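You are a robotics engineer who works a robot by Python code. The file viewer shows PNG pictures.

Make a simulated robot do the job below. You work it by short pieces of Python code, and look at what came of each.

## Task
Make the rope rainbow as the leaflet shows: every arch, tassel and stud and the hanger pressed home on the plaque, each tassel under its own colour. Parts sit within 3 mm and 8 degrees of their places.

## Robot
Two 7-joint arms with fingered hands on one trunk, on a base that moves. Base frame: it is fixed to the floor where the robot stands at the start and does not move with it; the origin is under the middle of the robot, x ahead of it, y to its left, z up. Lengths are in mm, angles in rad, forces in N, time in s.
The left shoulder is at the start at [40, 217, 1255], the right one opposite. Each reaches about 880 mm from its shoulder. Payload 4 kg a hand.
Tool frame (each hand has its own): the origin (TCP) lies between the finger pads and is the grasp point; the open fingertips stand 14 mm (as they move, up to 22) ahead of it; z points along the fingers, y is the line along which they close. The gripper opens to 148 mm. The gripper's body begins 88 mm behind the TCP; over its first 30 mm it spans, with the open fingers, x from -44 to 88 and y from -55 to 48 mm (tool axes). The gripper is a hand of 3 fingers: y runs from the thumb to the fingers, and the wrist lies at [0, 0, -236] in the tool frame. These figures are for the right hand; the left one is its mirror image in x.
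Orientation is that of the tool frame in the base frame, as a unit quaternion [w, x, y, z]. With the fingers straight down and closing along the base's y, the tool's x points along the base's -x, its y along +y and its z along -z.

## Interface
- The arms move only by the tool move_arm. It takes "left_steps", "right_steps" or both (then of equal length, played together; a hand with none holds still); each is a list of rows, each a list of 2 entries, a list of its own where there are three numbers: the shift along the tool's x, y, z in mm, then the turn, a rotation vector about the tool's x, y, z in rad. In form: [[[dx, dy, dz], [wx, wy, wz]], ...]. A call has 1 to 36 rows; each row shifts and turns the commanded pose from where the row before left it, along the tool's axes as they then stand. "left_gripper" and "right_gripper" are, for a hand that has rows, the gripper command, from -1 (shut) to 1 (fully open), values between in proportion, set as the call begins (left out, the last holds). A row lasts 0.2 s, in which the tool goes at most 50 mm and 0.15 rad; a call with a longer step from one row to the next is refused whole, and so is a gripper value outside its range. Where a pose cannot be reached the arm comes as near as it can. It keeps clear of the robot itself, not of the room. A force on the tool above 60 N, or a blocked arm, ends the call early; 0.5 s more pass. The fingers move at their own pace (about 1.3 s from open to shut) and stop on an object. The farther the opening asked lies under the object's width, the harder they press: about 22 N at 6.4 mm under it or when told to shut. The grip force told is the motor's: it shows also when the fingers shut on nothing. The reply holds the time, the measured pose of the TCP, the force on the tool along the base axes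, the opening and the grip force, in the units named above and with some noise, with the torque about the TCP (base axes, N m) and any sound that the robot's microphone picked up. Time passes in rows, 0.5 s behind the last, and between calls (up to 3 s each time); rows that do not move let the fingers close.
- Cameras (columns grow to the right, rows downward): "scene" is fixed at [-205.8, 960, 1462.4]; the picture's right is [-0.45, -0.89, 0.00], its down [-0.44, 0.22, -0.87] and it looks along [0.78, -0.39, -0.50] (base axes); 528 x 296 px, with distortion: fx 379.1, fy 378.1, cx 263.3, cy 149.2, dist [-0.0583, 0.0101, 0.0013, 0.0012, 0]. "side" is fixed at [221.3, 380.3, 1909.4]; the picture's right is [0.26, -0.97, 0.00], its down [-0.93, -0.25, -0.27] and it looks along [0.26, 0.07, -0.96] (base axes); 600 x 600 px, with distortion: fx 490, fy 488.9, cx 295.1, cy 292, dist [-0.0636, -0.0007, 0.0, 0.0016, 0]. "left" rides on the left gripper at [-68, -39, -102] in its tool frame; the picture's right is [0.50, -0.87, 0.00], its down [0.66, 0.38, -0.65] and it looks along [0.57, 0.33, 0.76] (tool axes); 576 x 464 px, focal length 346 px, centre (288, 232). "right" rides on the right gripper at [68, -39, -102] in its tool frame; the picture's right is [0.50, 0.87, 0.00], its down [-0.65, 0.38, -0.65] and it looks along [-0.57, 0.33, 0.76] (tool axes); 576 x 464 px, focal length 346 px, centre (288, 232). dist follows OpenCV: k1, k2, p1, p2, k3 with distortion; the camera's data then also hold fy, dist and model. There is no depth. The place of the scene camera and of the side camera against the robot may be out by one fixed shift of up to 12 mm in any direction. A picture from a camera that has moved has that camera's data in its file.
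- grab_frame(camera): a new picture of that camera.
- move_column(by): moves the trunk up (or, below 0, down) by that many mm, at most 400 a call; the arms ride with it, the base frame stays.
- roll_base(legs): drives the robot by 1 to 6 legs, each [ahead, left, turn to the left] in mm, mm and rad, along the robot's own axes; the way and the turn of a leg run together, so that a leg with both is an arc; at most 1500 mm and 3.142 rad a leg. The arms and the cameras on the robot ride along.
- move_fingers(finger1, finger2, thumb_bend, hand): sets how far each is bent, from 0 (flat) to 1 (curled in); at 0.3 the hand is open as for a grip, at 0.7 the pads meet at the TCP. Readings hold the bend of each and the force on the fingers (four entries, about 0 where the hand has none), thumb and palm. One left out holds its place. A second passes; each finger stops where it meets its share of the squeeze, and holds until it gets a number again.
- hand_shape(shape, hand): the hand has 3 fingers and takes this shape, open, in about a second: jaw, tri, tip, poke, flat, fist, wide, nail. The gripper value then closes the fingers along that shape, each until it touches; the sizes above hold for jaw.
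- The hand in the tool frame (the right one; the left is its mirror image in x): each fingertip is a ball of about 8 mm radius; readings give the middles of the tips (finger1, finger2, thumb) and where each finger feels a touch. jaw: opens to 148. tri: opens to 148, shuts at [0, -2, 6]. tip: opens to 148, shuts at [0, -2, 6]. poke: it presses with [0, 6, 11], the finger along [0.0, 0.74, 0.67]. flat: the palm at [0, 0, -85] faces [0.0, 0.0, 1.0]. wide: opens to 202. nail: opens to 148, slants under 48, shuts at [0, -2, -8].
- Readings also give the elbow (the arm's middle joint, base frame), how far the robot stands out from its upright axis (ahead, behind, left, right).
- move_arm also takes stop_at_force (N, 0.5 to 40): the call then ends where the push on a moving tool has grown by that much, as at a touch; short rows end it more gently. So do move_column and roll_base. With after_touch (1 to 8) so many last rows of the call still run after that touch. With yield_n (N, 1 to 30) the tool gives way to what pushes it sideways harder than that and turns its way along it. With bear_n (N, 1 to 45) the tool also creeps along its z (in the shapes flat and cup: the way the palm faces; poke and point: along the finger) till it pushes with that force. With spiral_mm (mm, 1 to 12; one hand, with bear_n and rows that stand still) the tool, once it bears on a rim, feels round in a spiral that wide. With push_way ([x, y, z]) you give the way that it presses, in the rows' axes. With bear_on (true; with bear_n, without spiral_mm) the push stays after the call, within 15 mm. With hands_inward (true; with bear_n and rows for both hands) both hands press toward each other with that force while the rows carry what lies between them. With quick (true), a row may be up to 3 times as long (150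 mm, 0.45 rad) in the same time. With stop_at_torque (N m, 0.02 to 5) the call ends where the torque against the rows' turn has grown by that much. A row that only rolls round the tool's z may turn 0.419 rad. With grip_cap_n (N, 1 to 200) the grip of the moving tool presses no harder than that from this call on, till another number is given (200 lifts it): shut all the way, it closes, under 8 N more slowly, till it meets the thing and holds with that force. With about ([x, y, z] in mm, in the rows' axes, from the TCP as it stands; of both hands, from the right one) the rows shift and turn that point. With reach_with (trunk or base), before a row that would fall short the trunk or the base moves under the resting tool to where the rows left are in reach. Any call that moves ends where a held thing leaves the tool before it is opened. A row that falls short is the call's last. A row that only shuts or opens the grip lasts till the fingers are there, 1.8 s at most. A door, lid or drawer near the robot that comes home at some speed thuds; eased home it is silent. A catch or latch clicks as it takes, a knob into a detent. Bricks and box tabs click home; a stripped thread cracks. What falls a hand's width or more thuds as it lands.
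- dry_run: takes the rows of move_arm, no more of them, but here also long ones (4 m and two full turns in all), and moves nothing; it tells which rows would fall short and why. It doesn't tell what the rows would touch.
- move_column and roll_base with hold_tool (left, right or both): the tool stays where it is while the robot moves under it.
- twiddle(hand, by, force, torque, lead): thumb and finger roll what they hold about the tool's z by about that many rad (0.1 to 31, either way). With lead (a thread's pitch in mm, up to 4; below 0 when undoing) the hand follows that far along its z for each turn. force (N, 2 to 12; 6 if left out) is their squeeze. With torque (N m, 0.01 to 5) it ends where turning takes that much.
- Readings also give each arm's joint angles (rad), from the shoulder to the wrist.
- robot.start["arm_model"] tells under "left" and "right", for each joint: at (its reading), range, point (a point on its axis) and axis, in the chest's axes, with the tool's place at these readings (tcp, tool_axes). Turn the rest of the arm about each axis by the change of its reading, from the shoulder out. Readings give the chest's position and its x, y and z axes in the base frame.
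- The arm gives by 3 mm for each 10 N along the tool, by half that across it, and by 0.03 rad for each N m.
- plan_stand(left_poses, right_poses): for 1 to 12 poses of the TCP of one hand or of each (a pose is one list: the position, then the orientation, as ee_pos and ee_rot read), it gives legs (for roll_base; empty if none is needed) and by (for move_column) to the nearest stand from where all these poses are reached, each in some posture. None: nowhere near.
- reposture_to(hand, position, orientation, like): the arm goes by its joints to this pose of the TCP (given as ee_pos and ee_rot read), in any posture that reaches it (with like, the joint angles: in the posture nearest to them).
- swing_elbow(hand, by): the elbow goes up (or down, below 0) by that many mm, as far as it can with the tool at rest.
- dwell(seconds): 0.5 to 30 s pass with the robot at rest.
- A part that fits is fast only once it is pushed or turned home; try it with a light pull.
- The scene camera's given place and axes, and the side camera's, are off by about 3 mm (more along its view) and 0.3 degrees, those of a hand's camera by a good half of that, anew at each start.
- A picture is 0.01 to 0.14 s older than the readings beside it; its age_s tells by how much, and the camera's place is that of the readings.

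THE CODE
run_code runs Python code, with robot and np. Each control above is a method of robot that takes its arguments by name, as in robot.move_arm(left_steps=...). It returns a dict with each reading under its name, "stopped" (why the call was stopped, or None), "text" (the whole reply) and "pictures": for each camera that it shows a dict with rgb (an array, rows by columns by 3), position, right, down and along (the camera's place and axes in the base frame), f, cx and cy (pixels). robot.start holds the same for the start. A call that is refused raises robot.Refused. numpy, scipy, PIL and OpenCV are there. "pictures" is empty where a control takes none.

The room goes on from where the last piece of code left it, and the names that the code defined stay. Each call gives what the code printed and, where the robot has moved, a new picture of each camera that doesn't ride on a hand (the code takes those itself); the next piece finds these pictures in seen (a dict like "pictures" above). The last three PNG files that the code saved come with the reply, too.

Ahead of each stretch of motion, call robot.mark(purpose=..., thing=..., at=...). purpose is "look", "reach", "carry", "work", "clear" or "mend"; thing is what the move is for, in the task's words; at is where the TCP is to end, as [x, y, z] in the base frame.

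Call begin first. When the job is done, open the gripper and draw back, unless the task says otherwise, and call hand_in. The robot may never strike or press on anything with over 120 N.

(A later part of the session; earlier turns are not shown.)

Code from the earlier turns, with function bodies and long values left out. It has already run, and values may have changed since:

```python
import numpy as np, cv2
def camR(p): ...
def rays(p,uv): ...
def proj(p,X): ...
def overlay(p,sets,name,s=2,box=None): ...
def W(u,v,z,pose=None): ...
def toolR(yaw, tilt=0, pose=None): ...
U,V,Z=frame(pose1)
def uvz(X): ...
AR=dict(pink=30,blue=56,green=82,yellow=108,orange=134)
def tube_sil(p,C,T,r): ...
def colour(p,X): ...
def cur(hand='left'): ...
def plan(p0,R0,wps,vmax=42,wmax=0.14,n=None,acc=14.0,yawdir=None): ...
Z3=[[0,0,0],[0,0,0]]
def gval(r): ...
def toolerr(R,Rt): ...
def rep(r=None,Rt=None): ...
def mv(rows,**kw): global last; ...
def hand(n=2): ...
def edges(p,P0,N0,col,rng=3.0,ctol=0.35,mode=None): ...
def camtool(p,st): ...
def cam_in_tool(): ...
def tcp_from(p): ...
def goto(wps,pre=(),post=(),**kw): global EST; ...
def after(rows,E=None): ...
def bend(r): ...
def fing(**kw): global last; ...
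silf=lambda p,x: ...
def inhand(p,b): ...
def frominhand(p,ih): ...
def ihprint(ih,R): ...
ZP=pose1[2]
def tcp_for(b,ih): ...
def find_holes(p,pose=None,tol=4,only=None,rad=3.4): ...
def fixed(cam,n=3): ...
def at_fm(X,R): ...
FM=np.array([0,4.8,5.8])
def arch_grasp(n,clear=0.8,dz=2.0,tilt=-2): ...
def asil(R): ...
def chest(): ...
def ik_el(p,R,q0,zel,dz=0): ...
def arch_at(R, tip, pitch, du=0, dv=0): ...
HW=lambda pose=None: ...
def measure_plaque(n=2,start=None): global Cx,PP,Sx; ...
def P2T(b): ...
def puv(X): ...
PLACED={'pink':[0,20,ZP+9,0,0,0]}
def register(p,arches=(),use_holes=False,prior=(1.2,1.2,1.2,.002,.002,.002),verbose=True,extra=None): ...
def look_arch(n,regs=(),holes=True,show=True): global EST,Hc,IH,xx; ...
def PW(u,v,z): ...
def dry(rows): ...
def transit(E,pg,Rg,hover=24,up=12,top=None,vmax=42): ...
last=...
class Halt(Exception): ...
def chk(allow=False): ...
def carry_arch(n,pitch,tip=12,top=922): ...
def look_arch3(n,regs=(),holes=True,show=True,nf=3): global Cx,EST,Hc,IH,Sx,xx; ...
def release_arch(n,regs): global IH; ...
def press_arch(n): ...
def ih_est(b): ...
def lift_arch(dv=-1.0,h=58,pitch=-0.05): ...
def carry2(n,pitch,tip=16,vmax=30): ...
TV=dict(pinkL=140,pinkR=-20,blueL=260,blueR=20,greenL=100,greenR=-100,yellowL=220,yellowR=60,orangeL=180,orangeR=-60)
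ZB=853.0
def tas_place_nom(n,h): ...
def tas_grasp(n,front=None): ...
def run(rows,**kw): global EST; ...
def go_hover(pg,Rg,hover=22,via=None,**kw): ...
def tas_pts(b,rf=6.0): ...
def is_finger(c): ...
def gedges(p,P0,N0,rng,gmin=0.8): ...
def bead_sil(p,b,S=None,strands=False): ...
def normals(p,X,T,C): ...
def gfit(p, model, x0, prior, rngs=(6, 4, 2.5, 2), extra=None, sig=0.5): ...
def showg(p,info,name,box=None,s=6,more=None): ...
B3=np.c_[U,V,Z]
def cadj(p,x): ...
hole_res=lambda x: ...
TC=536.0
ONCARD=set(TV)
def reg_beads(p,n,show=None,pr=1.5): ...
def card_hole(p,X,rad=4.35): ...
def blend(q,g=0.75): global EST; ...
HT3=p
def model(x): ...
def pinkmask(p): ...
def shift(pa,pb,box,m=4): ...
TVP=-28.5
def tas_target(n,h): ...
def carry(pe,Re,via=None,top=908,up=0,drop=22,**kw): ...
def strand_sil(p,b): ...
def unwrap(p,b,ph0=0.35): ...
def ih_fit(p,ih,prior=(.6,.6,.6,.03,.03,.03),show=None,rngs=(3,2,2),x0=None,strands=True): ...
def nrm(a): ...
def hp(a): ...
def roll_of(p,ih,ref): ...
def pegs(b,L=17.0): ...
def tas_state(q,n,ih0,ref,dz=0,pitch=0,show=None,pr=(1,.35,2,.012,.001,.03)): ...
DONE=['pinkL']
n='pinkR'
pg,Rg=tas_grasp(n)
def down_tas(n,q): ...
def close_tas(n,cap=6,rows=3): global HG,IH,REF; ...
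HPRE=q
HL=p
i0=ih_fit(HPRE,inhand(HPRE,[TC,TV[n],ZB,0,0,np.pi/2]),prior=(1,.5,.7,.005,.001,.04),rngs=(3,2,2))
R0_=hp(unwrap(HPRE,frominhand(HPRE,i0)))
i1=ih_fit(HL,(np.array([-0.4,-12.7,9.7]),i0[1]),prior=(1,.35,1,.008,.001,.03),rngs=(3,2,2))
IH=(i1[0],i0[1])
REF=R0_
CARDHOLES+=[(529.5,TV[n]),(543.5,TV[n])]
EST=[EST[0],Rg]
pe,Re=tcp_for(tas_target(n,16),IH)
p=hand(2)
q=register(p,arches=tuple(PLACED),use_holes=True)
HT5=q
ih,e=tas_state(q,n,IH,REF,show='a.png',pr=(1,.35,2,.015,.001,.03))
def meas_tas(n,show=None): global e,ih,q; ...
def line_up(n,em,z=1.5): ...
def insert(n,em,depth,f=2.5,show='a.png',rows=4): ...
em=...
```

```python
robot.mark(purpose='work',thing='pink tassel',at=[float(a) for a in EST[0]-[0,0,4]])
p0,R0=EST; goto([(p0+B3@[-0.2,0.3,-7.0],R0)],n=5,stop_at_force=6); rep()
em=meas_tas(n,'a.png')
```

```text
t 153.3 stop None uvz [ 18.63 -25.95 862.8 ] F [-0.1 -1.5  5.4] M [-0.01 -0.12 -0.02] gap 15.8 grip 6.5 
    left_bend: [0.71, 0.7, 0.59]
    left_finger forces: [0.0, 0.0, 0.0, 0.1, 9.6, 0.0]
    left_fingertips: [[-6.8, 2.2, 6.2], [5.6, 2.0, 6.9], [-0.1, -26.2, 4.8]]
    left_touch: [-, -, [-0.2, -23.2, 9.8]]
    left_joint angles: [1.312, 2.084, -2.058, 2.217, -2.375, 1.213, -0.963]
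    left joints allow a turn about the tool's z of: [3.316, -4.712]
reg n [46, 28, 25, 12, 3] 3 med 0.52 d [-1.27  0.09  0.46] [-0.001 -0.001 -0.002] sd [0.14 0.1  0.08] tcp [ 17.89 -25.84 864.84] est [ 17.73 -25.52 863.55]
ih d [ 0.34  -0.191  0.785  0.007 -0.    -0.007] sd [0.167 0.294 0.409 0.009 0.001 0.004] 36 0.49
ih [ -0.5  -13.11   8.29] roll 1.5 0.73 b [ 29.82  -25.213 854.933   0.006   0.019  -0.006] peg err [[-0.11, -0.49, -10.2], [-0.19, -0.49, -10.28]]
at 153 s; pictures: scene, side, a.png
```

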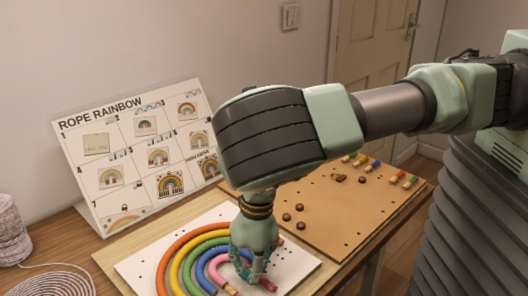

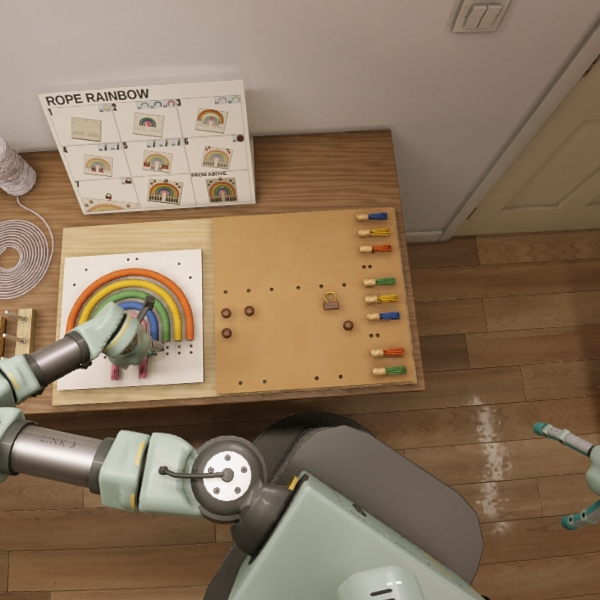

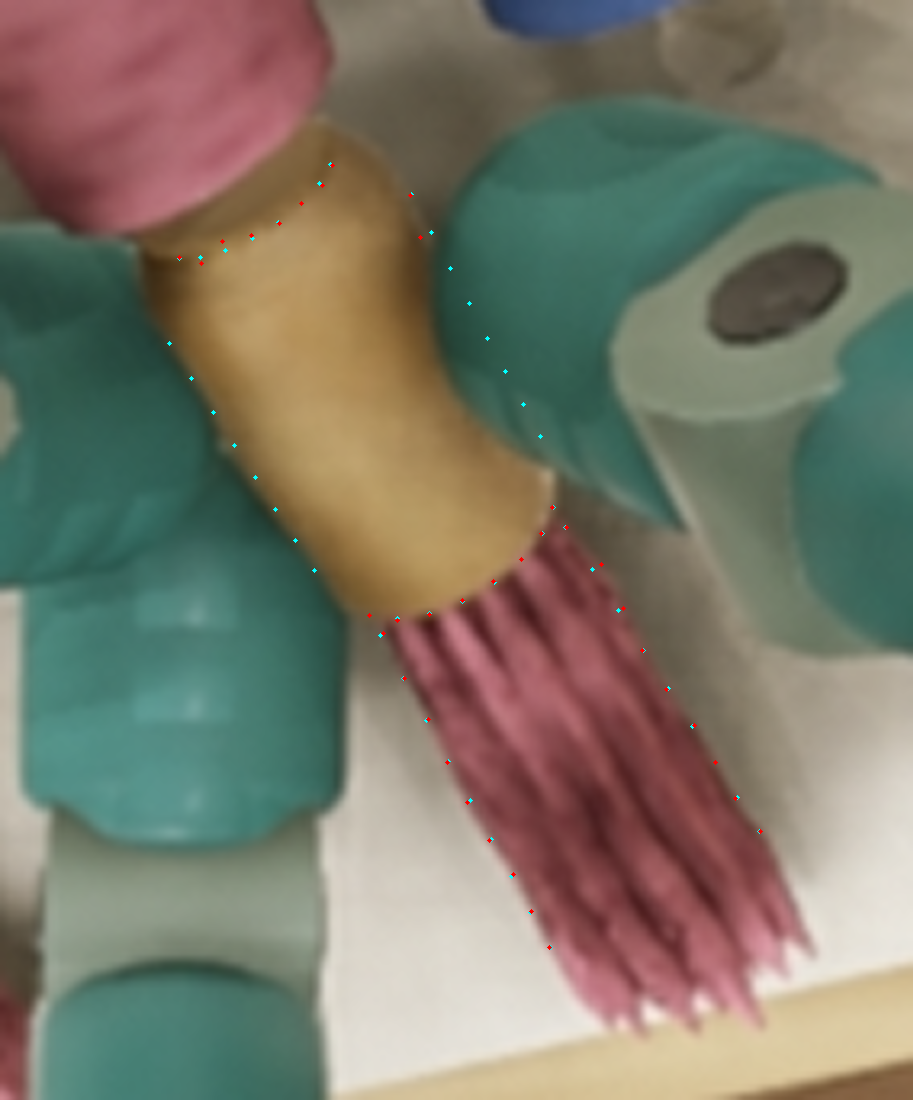

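```python
def press_tas(n,lift=12,du=0.0):
    global q
    u=AR[n[:-1]]*(-1 if n[-1]=='L' else 1); p0,R0=EST; vv=TVP-0.8
    robot.mark(purpose='work',thing=n[:-1]+' tassel',at=[float(a) for a in at_fm(PW(u,vv,872),R0)[0]])
    f0=uvz(p0+R0@FM); zt=max(f0[2]+5,878)
    for k in range(2):
        p0,R0=EST; f0=puv(p0+R0@FM); fz=uvz(p0+R0@FM)[2]
        goto([(p0+[0,0,max(0.5,(zt-fz)*0.75)],R0),at_fm(PW(0.6*u+0.4*f0[0],vv,zt+2),R0),at_fm(PW(u+du,vv,zt-1),R0)],n=4)
        if not(last['stopped'] and 'left the tool' in last['stopped']): break
    chk(); p=hand(2); q=register(p,arches=tuple(PLACED),use_holes=True); blend(q,0.9); print('fm',uvz(EST[0]+EST[1]@FM))
    R0=EST[1]; goto([at_fm(PW(u+du*0.3,vv,873.5),R0),at_fm(PW(u,vv,866),R0)],n=5,stop_at_force=8); rep()
    p=hand(2); q=register(p,arches=tuple(PLACED),use_holes=True); blend(q,0.7); print('fm',uvz(tcp_from(q)[0]+tcp_from(q)[1]@FM))
    return 'snap' in last['text']
p0,R0=EST; goto([(p0+[0,0,2.5],R0)],n=1); rep()
fing(finger1=0.697,finger2=0.697,thumb_bend=0.585); rep()
ok=press_tas(n); print(ok)
overlay(q,[(tas_pts(tas_target(n,0)),(0,255,255))],'a.png',s=4,box=(180,90,440,330))
```

```text
t 153.8 stop None uvz [ 18.35 -25.85 863.3 ] F [ 1.7 -1.6  0.4] M [ 0.01  0.01 -0.03] gap 15.4 grip 5.7 
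    left_bend: [0.71, 0.7, 0.59]
    left_finger forces: [0.1, 0.0, 0.0, 0.0, 5.5, 0.1]
    left_fingertips: [[-6.8, 2.2, 6.2], [5.6, 2.0, 6.9], [-0.1, -26.2, 4.8]]
    left_touch: [-, -, [0.7, -19.2, 5.9]]
    left_joint angles: [1.309, 2.086, -2.053, 2.218, -2.375, 1.216, -0.965]
    left joints allow a turn about the tool's z of: [3.316, -4.712]
t 155.2 stop None uvz [ 19.65 -25.77 864.2 ] F [ 1.1 -0.2  3.4] M [-0.01 -0.1   0.  ] gap 19.9 grip 2.1 
    left_mean force: [-0.26, -0.34, 1.73]
    left_bend: [0.69, 0.69, 0.59]
    left_finger forces: [0.0, 0.0, 0.0, 0.1, 3.4, 0.0]
    left_fingertips: [[-7.9, 5.2, 5.7], [9.7, 4.8, 6.4], [-0.2, -28.6, 6.0]]
    left_touch: [-, -, [1.8, -30.7, 15.3]]
    left_joint angles: [1.309, 2.087, -2.051, 2.22, -2.374, 1.216, -0.965]
reg n [53, 31, 28, 17, 5] 2 med 0.47 d [-0.36  1.14  0.36] [-0.    -0.001 -0.001] sd [0.17 0.12 0.09] tcp [ 33.96 -25.18 880.06] est [ 35.15 -25.41 882.14]
fm [ 28.562 -25.213 875.143]
t 158.2 stop stopped in row 5 (left hand): the force on the tool changed by as much as was asked; the commanded pose now lies on the row's line, as far along as the tool got uvz [ 36.61 -23.44 876.5 ] F [-0.4 -0.7  2.4] M [0.   0.04 0.03] gap 20.9 grip 1.5 
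    left_bend: [0.7, 0.69, 0.57]
    left_finger forces: [1.9, 0.9, 0.0, 0.1, 0.1, 0.0]
    left_fingertips: [[-7.6, 4.9, 6.6], [7.9, 4.2, 5.5], [0.2, -30.9, 6.1]]
    left_touch: [[-6.5, 1.8, 14.8], [7.9, 1.8, 14.3], -]
    left_joint angles: [1.337, 2.068, -2.039, 2.269, -2.41, 1.292, -0.932]
    left joints allow a turn about the tool's z of: [3.316, -4.538]
    heard: snap
    stopped in row 5 (left hand): the force on the tool changed by as much as was asked; the commanded pose now lies on the row's line, as far along as the tool got
reg n [51, 36, 30, 16, 6] 4 med 0.51 d [-0.73 -0.5   1.61] [-0.001 -0.001 -0.002] sd [0.17 0.12 0.08] tcp [ 35.99 -24.45 877.71] est [ 36.61 -23.44 876.5 ]
fm [ 30.481 -24.451 872.575]
True
at 158 s; pictures: scene, side, a.png
```

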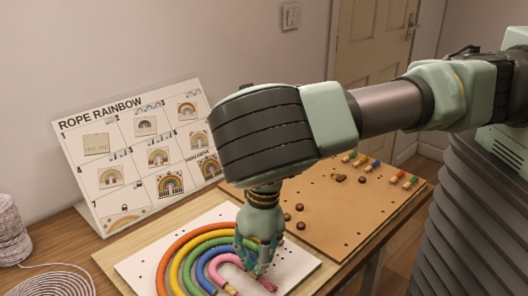

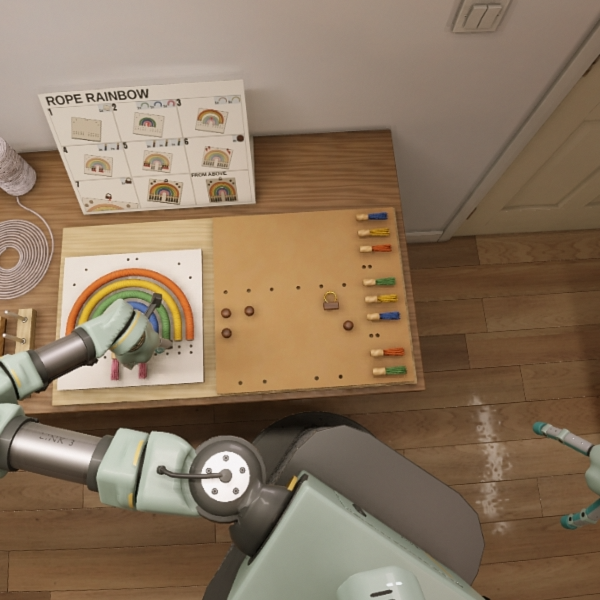

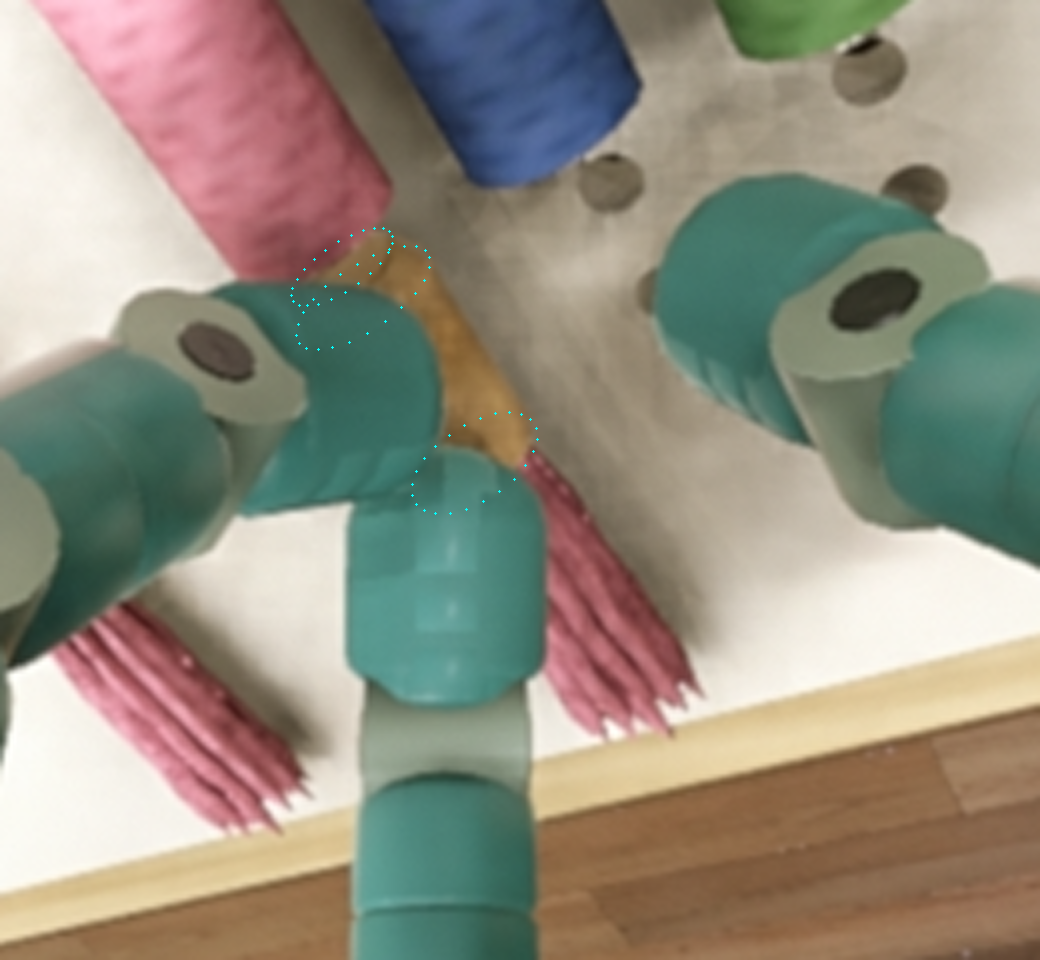

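```python
DONE.append('pinkR')
o,M=cam_in_tool()
def ray_tool(p,uv): 
    pt,Rt=tcp_from(p); return Rt.T@(p['position']-pt),rays(p,uv)@Rt
for nm,P_,uv in (('thumb dist',HPRE,(803/2,326/2)),('thumb mid',HPRE,(1039/2,388/2)),('thumb dist shut',HT3,(761/2,345/2))):
    c,v=ray_tool(P_,[uv]); 
    for x in (-8,-9.5): print(nm,x,(c+v[0]*(x-c[0])/v[0][0]).round(1))
c,v=ray_tool(HPRE,[(462/2,349/2),(308/2,427/2)]); lat=np.array([-0.5,-0.866,0]); rad=np.array([-0.866,0.5,0])
for vv_ in v:
    X=c+vv_*((9-c@lat)/(vv_@lat)); print('finger1 joint radial,z',(X@rad).round(1),X[2].round(1))
print(q['st']['left_fingertips'])
pt,Rt=tcp_from(q); a=np.linspace(0,2*np.pi,40)
def ball(cn,r):
    cw=pt+Rt@np.array(cn,float); d=cw-q['position']; d/=np.linalg.norm(d); e1=np.cross(d,[0,0,1.]); e1/=np.linalg.norm(e1); e2=np.cross(d,e1)
    return cw+r*(np.cos(a)[:,None]*e1+np.sin(a)[:,None]*e2)
overlay(q,[(ball(t,8),(255,255,0)) for t in q['st']['left_fingertips']],'a.png',s=5,box=(220,110,460,300))
```

```text
thumb dist -8 [ -8.  -42.1 -14.3]
thumb dist -9.5 [ -9.5 -42.1 -16.5]
thumb mid -8 [ -8.  -60.4 -43. ]
thumb mid -9.5 [ -9.5 -59.8 -44.5]
thumb dist shut -8 [ -8.  -35.8 -14.3]
thumb dist shut -9.5 [ -9.5 -35.8 -16.5]
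finger1 joint radial,z 26.4 -9.4
finger1 joint radial,z 41.9 -39.3
[[-7.6, 4.9, 6.6], [7.9, 4.2, 5.5], [0.2, -30.9, 6.1]]
at 158 s; pictures: a.png
```

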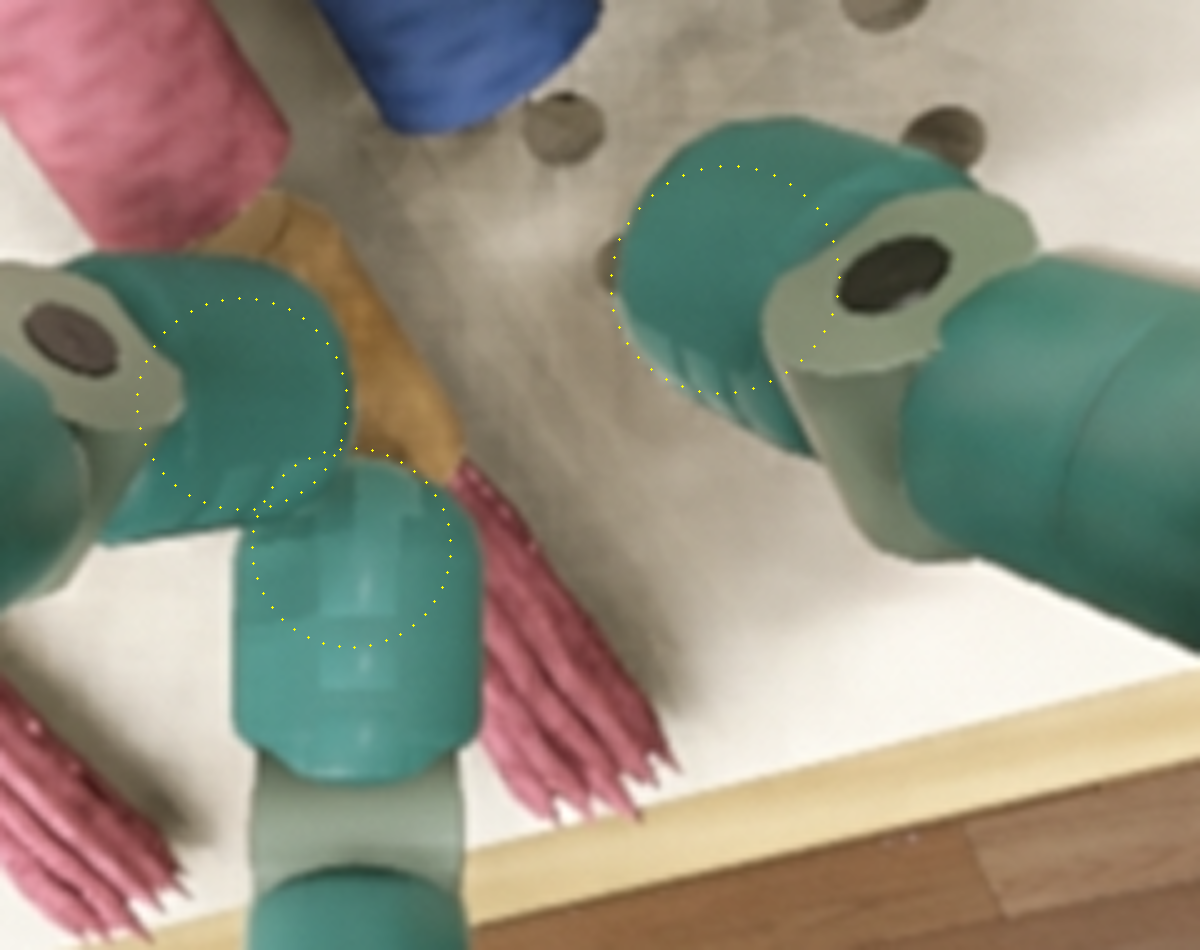

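```python
def hmask(closed):
    m=np.zeros((928,1152),np.uint8); s=28 if closed else 0
    P1=[(0,928),(30,840),(215,455),(225,400),(260,378),(330,378),(410,335),(430,318),(555,318),(582+s*.6,380),(570+s*.6,425),(495+s,438),(360+s,512),(355+s,560),(300+s*.6,800),(280+s*.3,870),(270,928)]
    P2=[(530,440),(580,403-s*.5),(634,440),(634,700),(660,865),(830,928),(370,928),(522,865)]
    t=45 if closed else 0
    P3=[(695-t,320),(735-t,262+t*.3),(790-t*.5,268+t*.3),(860,300),(990,340),(1100,342),(1152,390),(1152,928),(900,928),(905-t*.3,830),(960-t,490),(860-t,455),(790-t,450),(720-t,390)]
    for P_ in(P1,P2,P3): cv2.fillPoly(m,[np.array(P_,np.int32)],1)
    return cv2.dilate(m,np.ones((13,13),np.uint8))[::2,::2]>0
HM={False:hmask(False),True:hmask(True)}
def visible(p,X,closed):
    c=(X-p['position'])@camR(p).T; uv=proj(p,X); ok=(c[:,2]>25)&(uv[:,0]>6)&(uv[:,0]<569)&(uv[:,1]>6)&(uv[:,1]<457)
    i=np.clip(uv,0,[575,463]).astype(int); return ok&~HM[closed][i[:,1],i[:,0]]
def reg_beads(p,n,show=None,pr=1.5,closed=False):
    vs=sorted(v for k,v in TV.items() if k in ONCARD and -170<=v-TV[n]<=125)
    def full(q):
        parts=[bead_sil(q,[TC,v,ZB,0,0,np.pi/2]) for v in vs]
        return tuple(np.concatenate([a[i] for a in parts]) for i in range(3))
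    keep=visible(p,full(p)[0],closed) if vs else None
    def model(x):
        q=cadj(p,x); return (q,)+tuple(a[keep] for a in full(q))
    found=[]; a=np.linspace(0,2*np.pi,12,endpoint=False); ring=np.cos(a)[:,None]*U+np.sin(a)[:,None]*V
    for h in CARDHOLES:
        X=W(*h,845)
        if np.linalg.norm(X-p['position'])>260 or not visible(p,X+6*ring,closed).all(): continue
        b=card_hole(p,X)
        if b is not None: found.append((X,b))
    ex=(lambda x:np.concatenate([(proj(cadj(p,x),X)[0]-b)/0.25 for X,b in found])) if found else None
    x,sd,info=gfit(p,model,np.zeros(6),[pr,pr,pr,.002,.002,.002],extra=ex); q=cadj(p,x)
    print('beads',vs,'holes',len(found),'n',info['n'],'med',info['med'],'d',x[:3].round(2),'sd',sd[:3].round(2),'tcp',uvz(tcp_from(q)[0]).round(2),'est',uvz(EST[0]).round(2))
    if show: showg(p,info,show,more=[([b for X,b in found],(0,255,0))],box=(0,0,576,380),s=2)
    return q
def tas_grasp(n,front=None):
    tilt=8.0 if n[-1]=='L' else -8.0; R=toolR(270,tilt)
    return W(TC,TV[n],ZB)-R@[-1.5,-12.6,8.8 if n[-1]=='L' else 9.8],R
n='blueL'; pg,Rg=tas_grasp(n)
robot.mark(purpose='reach',thing='blue tassel',at=[float(a) for a in pg])
go_hover(pg,Rg,hover=22,via=(270,90))
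p=hand(2); q=reg_beads(p,n,show='a.png')
```

```text
(early stop) [ 40.901 -21.418 885.4  ]
t 162.5 stop None uvz [536.66 242.8  880.9 ] F [0.4 0.4 0.3] M [0.03 0.01 0.01] gap 21.2 grip 0.0 rot [-0.005  0.     0.003]
    left_bend: [0.69, 0.69, 0.57]
    left_finger forces: [0.1, 0.1, 0.0, 0.0, 0.1, 0.0]
    left_fingertips: [[-8.7, 5.2, 6.2], [9.3, 5.3, 6.0], [0.2, -30.9, 6.1]]
    left_joint angles: [1.398, 0.635, -1.703, 1.213, -2.19, 1.491, 0.855]
    left joints allow a turn about the tool's z of: [3.84, -2.443]
beads [100, 180, 220, 260] holes 0 n 59 med 0.24 d [ 0.33 -0.44 -0.15] sd [0.29 0.25 0.3 ] tcp [536.85 241.82 882.28] est [537.5  243.24 881.75]
at 162 s; pictures: scene, side, a.png
```

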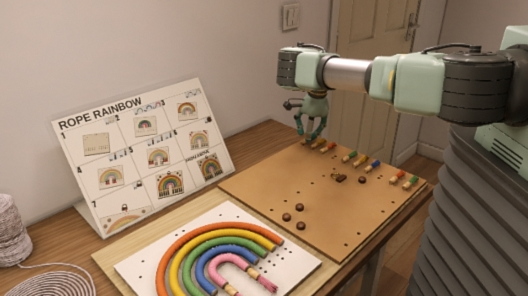

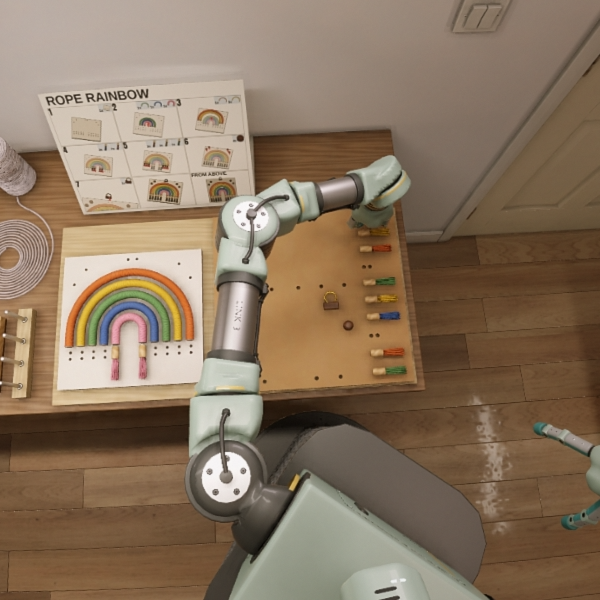

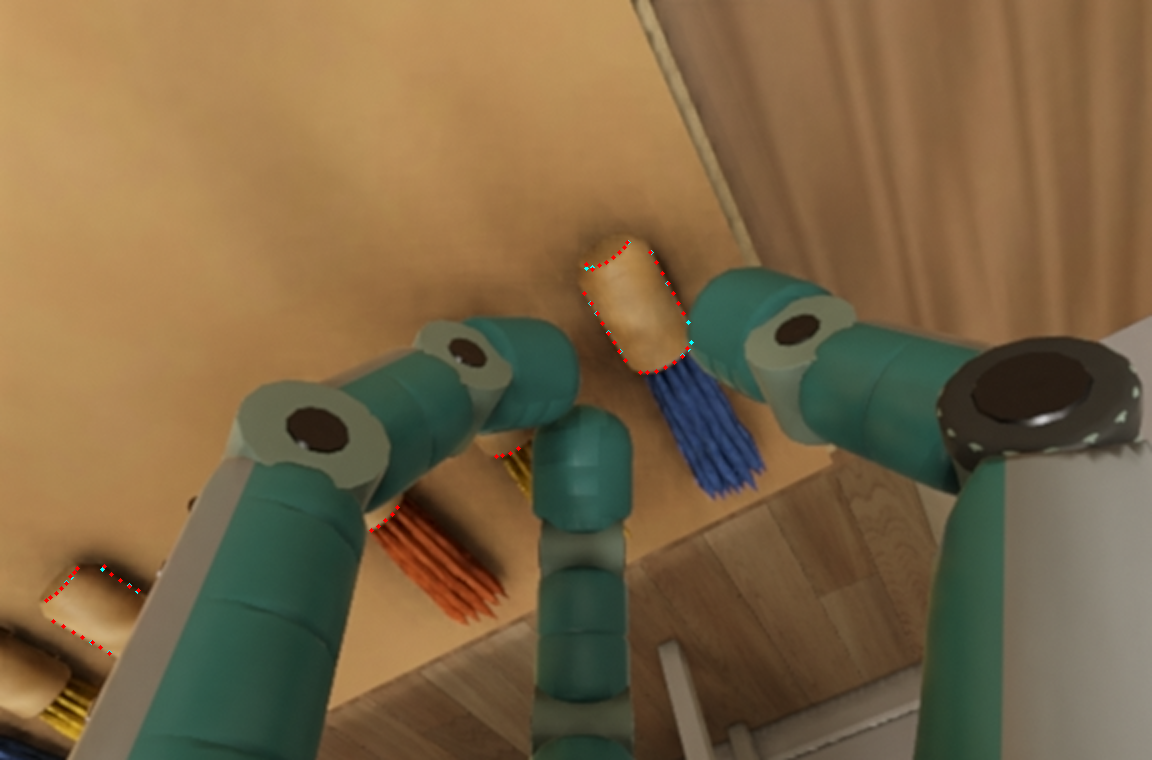

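```python
def close_tas(n,qpre,cap=6,rows=3):
    global IH,REF,HG,ROLL
    i0=ih_fit(qpre,inhand(qpre,[TC,TV[n],ZB,0,0,np.pi/2]),prior=(1,.3,.3,.003,.001,.04),rngs=(3,2,2))
    REF=hp(unwrap(qpre,frominhand(qpre,i0)))
    run([Z3]*rows,left_gripper=-1,grip_cap_n=cap); rep()
    ONCARD.discard(n); HG=hand(3)
    i1=ih_fit(HG,(np.array([i0[0][0],-12.8,i0[0][2]-0.2]),i0[1]),prior=(1,.25,.6,.005,.001,.03),show='a.png',rngs=(3,2,2))
    IH=(i1[0],i0[1]); ROLL=roll_of(HG,i1,REF); print('pre',i0[0].round(2),'IH',IH[0].round(2),'roll',np.degrees(ROLL[0]),ROLL[1])
    CARDHOLES.extend([(529.5,TV[n]),(543.5,TV[n])])
def pick_rest(n,q):
    global HPRE
    q,d=down_tas(n,q); HPRE=q; rep()
    if abs(d[1]+12.6)<1.4 and abs(d[0]+1.5)<2 and d[2]<10.9: close_tas(n,q); return True
    return False
pick_rest(n,q)
```

```text
beads [100, 180, 220, 260] holes 0 n 63 med 0.37 d [0.25 1.54 1.9 ] sd [0.25 0.18 0.25] tcp [537.96 245.58 860.05] est [537.5  246.3  859.96]
bead in tool [ -1.94 -13.28   9.02]
t 163.9 stop None uvz [538.36 245.91 860.2 ] F [ 0.5 -0.5  0.5] M [-0.02 -0.03  0.  ] gap 21.1 grip 0.1 
    left_bend: [0.69, 0.69, 0.57]
    left_finger forces: [0.5, 0.0, 0.0, 0.0, 0.1, 0.1]
    left_fingertips: [[-8.7, 5.2, 6.2], [9.3, 5.3, 6.0], [0.2, -30.9, 6.1]]
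    left_touch: [[-3.9, 8.3, 15.2], -, -]
    left_joint angles: [1.356, 0.609, -1.702, 1.154, -2.194, 1.45, 0.848]
    left joints allow a turn about the tool's z of: [3.84, -2.443]
ih d [-0.047  0.135  0.147 -0.001 -0.     0.001] sd [0.054 0.144 0.219 0.003 0.001 0.002] 49 0.45
t 164.9 stop None uvz [538.05 245.92 860.  ] F [-0.1 -0.7  2.4] M [ 0.04 -0.   -0.04] gap 16.7 grip 4.6 
    left_mean force: [-0.43, -0.09, 1.46]
    left_bend: [0.71, 0.7, 0.6]
    left_finger forces: [0.0, 0.0, 0.1, 0.0, 3.5, 0.0]
    left_fingertips: [[-6.2, 1.9, 5.8], [6.0, 2.2, 5.7], [0.0, -25.9, 4.8]]
    left_touch: [-, -, [-0.4, -20.4, 8.8]]
    left_joint angles: [1.356, 0.609, -1.702, 1.154, -2.196, 1.45, 0.848]
    left joints allow a turn about the tool's z of: [3.84, -2.443]
ih d [-0.189 -0.228  0.46   0.001 -0.    -0.007] sd [0.08  0.176 0.283 0.004 0.001 0.003] 36 0.46
pre [ -2.08 -13.25   8.87] IH [ -1.85 -12.68   8.18] roll 2.0 0.95
at 165 s; pictures: scene, side, a.png
```

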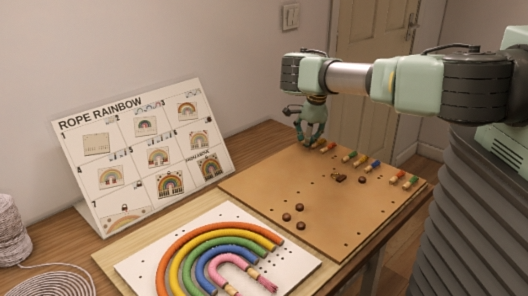

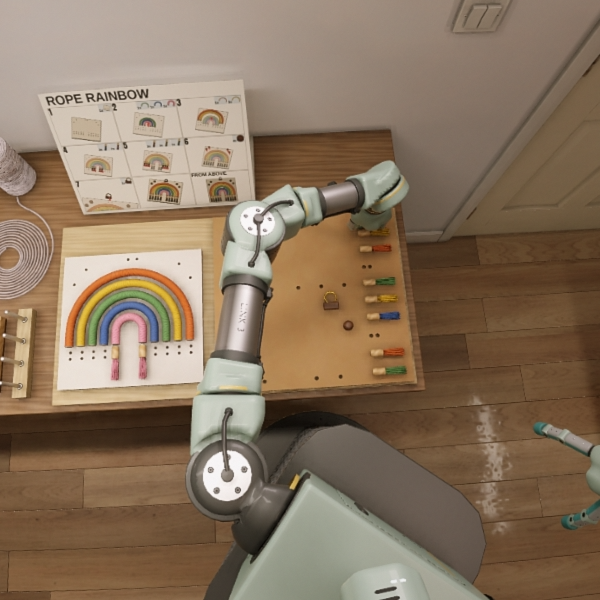

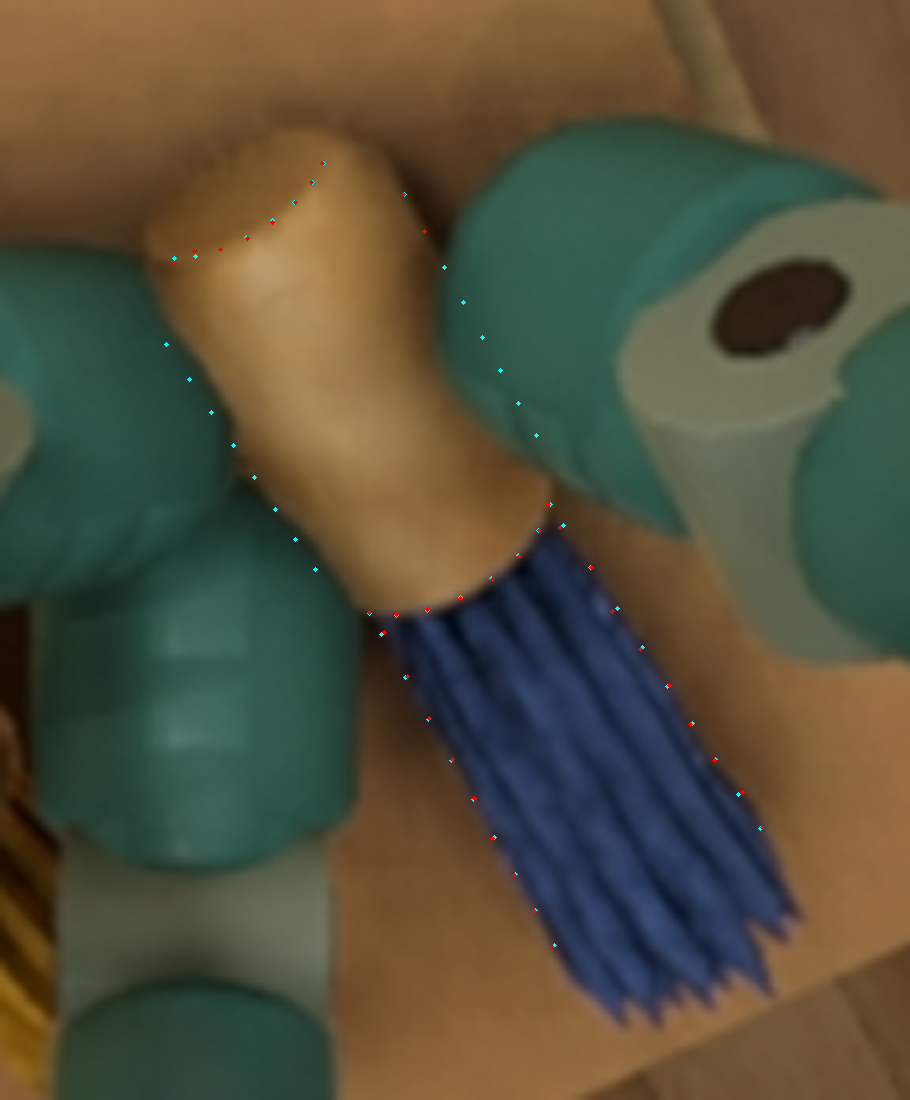

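```python
def carry_tas(n,via):
    global EST
    measure_plaque()
    robot.mark(purpose='carry',thing=n[:-1]+' tassel',at=[float(a) for a in tcp_for(tas_target(n,0),IH)[0]])
    pe,Re=tcp_for(tas_target(n,17),IH); carry(pe,Re,via=via,up=16)
    return meas_tas(n,'a.png')
em=carry_tas(n,(270,100))
overlay(q,[(HW(),(0,255,0)),(pegs(frominhand(q,ih)),(0,255,255))],'b.png',s=2)
```

```text
plaque n [22, 14] rms 0.08 uv [-0.373  3.907] yaw -0.0003
rows 18
t 169.2 stop None uvz [-68.16 -28.14 876.6 ] F [ 0.4  0.6 -0.7] M [-0.04 -0.03 -0.01] gap 13.7 grip 4.9 rot [-0.002  0.     0.01 ]
    left_bend: [0.71, 0.7, 0.6]
    left_finger forces: [0.0, 0.0, 0.0, 0.0, 2.6, 0.1]
    left_fingertips: [[-4.7, 0.3, 7.0], [6.7, 1.2, 5.5], [-0.2, -25.3, 5.2]]
    left_touch: [-, -, [-0.7, -19.0, 8.0]]
    left_joint angles: [1.325, 2.248, -2.056, 1.799, -1.639, 0.998, -1.792]
    left joints allow a turn about the tool's z of: [1.222, -4.887]
reg n [17, 23, 27, 11, 23] 0 med 0.41 d [ 1.28 -0.02 -0.42] [-0.     0.001  0.002] sd [0.25 0.22 0.14] tcp [-69.52 -27.74 876.83] est [-70.09 -26.43 879.48]
ih d [ 0.865 -0.358 -2.808  0.029 -0.    -0.014] sd [0.095 0.299 0.459 0.01  0.001 0.003] 34 0.45
ih [ -1.48 -13.14  11.08] roll 8.0 0.85 b [-54.941 -26.096 867.749   0.029   0.138  -0.002] peg err [[-0.87, -1.04, 2.92], [-0.91, -1.03, 2.53]]
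at 169 s; pictures: scene, side, a.png, b.png
```

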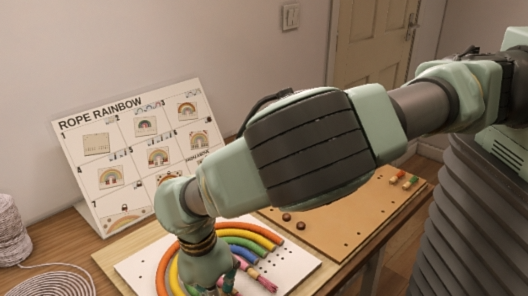

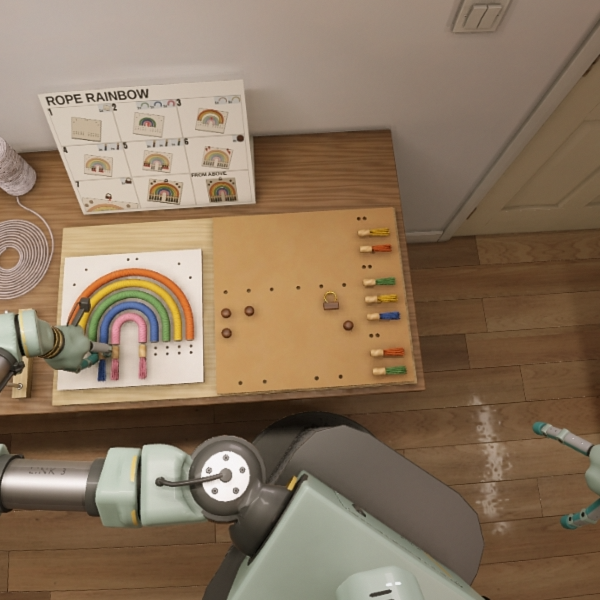

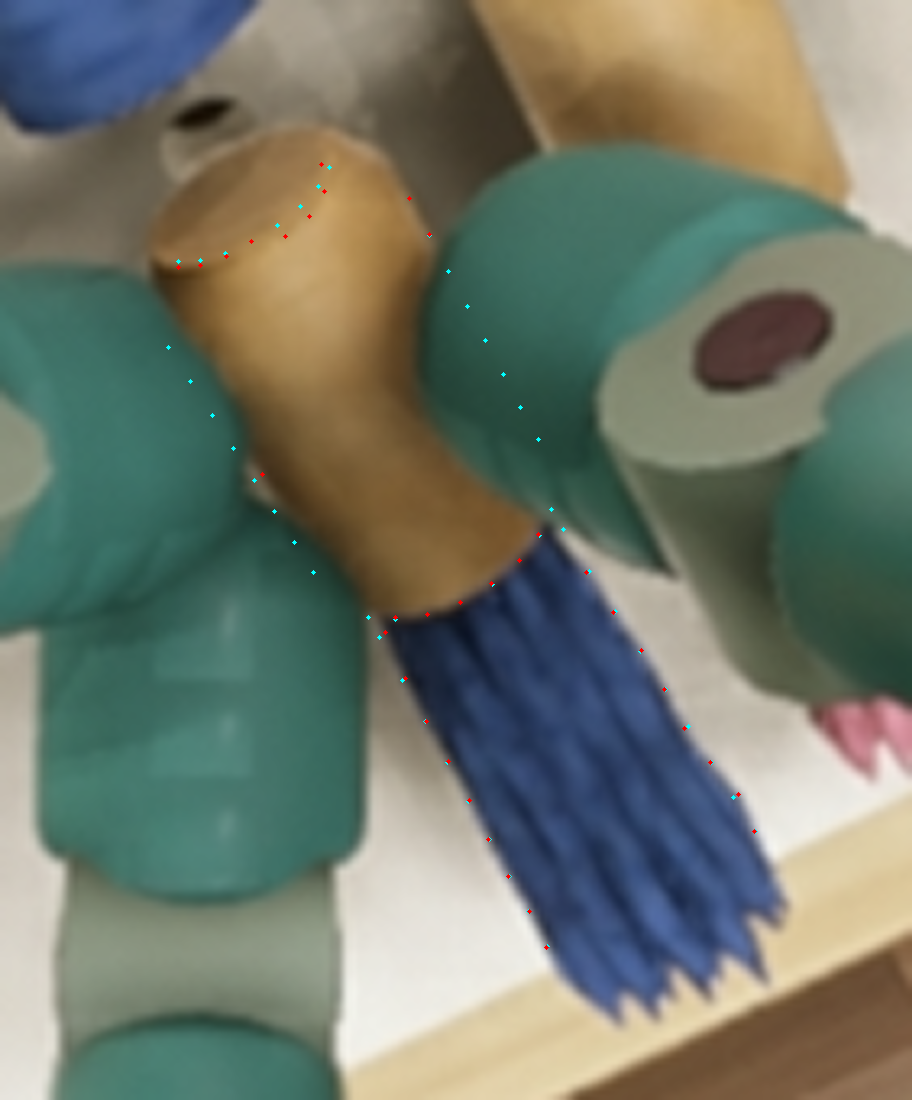

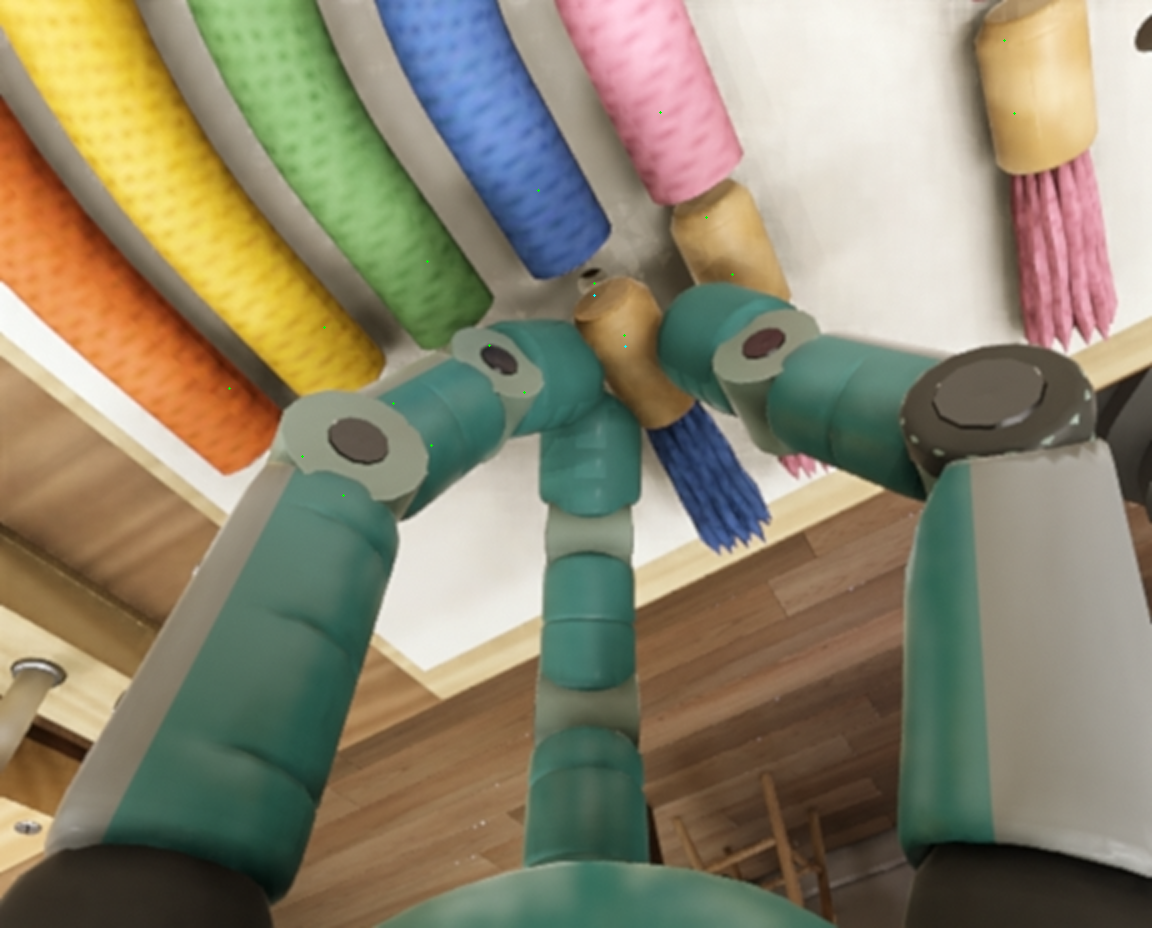

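```python
a=np.linspace(0,2*np.pi,40,endpoint=False); RING=np.cos(a)[:,None]*U+np.sin(a)[:,None]*V
sets=[(PW(-56,-22,ZP)+3.2*RING,(255,0,0))]
for k in DONE:
    X=bead_sil(q,tas_target(k,0))[0]; sets.append((X,(0,255,255)))
    def model(x):
        X,T,C=bead_sil(q,x); return q,X[kp],T[kp],C[kp]
    kp=visible(q,X,True); x,sd,info=gfit(q,model,tas_target(k,0),[1,1,1,.001,.001,.02]); print(k,(x-tas_target(k,0)).round(2),sd.round(2),info['n'],info['med'])
overlay(q,sets,'a.png',s=8,box=(260,80,400,190))
for P_ in (HT5,):
    k='pinkL'; X=bead_sil(P_,tas_target(k,0))[0]; print(visible(P_,X,True).sum())
```

```text
pinkL [-0.06 -0.19  0.18 -0.   -0.    0.01] [0.13 0.31 0.72 0.   0.   0.01] 18 0.25
pinkR [ 0.67 -0.54 -1.16  0.    0.    0.02] [0.23 0.22 0.38 0.   0.   0.01] 29 0.24
0
at 169 s; pictures: a.png
```

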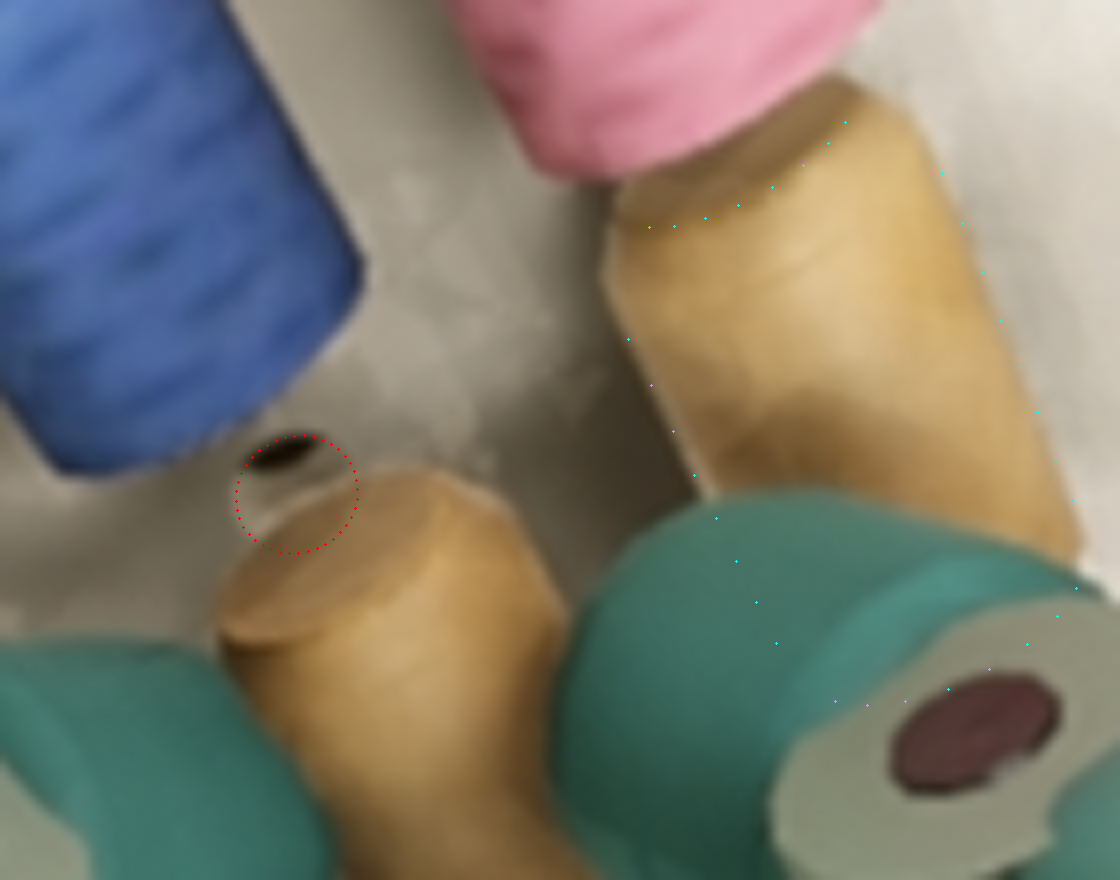

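```python
AIM=np.array([-0.1,-0.3,0])
em=line_up(n,em-AIM,z=1.3)
if np.hypot(*(em-AIM)[:2])<1.2:
    em=insert(n,em-AIM,4.5)
    overlay(q,[(PW(-56,-22,ZP)+3.2*RING,(255,0,0))],'b.png',s=6,box=(240,80,420,230))
```

```text
reg n [17, 24, 26, 8, 19] 0 med 0.38 d [ 0.43 -1.14  0.82] [-0.001  0.001  0.001] sd [0.25 0.21 0.14] tcp [-69.79 -26.6  875.29] est [-68.81 -27.08 875.41]
ih d [ 0.88  -0.355 -2.823  0.028 -0.    -0.014] sd [0.094 0.298 0.457 0.01  0.001 0.003] 34 0.44
ih [ -1.48 -13.15  11.1 ] roll 8.0 0.85 b [-55.2   -25.074 866.167   0.027   0.139  -0.01 ] peg err [[-1.1, -0.04, 1.33], [-1.26, -0.03, 0.97]]
t 171.1 stop None uvz [-68.78 -25.92 869.3 ] F [ 0.1 -0.7 -0.7] M [ 0.01 -0.01  0.  ] gap 13.6 grip 4.6 
    left_bend: [0.71, 0.7, 0.6]
    left_finger forces: [0.1, 0.0, 0.1, 0.1, 2.6, 0.1]
    left_fingertips: [[-4.7, 0.3, 7.0], [6.7, 1.2, 5.5], [-0.2, -24.5, 5.2]]
    left_touch: [-, -, [-0.3, -18.3, 7.0]]
    left_joint angles: [1.335, 2.236, -2.077, 1.789, -1.639, 0.984, -1.792]
    left joints allow a turn about the tool's z of: [1.222, -5.411]
reg n [19, 24, 23, 4, 21] 0 med 0.39 d [-0.8   0.18 -0.43] [-0.     0.001  0.001] sd [0.24 0.2  0.14] tcp [-68.71 -27.01 870.03] est [-69.24 -26.81 869.64]
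ih d [ 0.817 -0.447 -2.897  0.036 -0.    -0.012] sd [0.087 0.293 0.462 0.01  0.001 0.003] 34 0.55
ih [ -1.39 -13.08  11.16] roll 8.5 0.82 b [-54.174 -25.589 860.844   0.035   0.147  -0.008] peg err [[-0.21, -0.42, -3.92], [-0.35, -0.41, -4.39]]
at 171 s; pictures: scene, side, a.png, b.png
```

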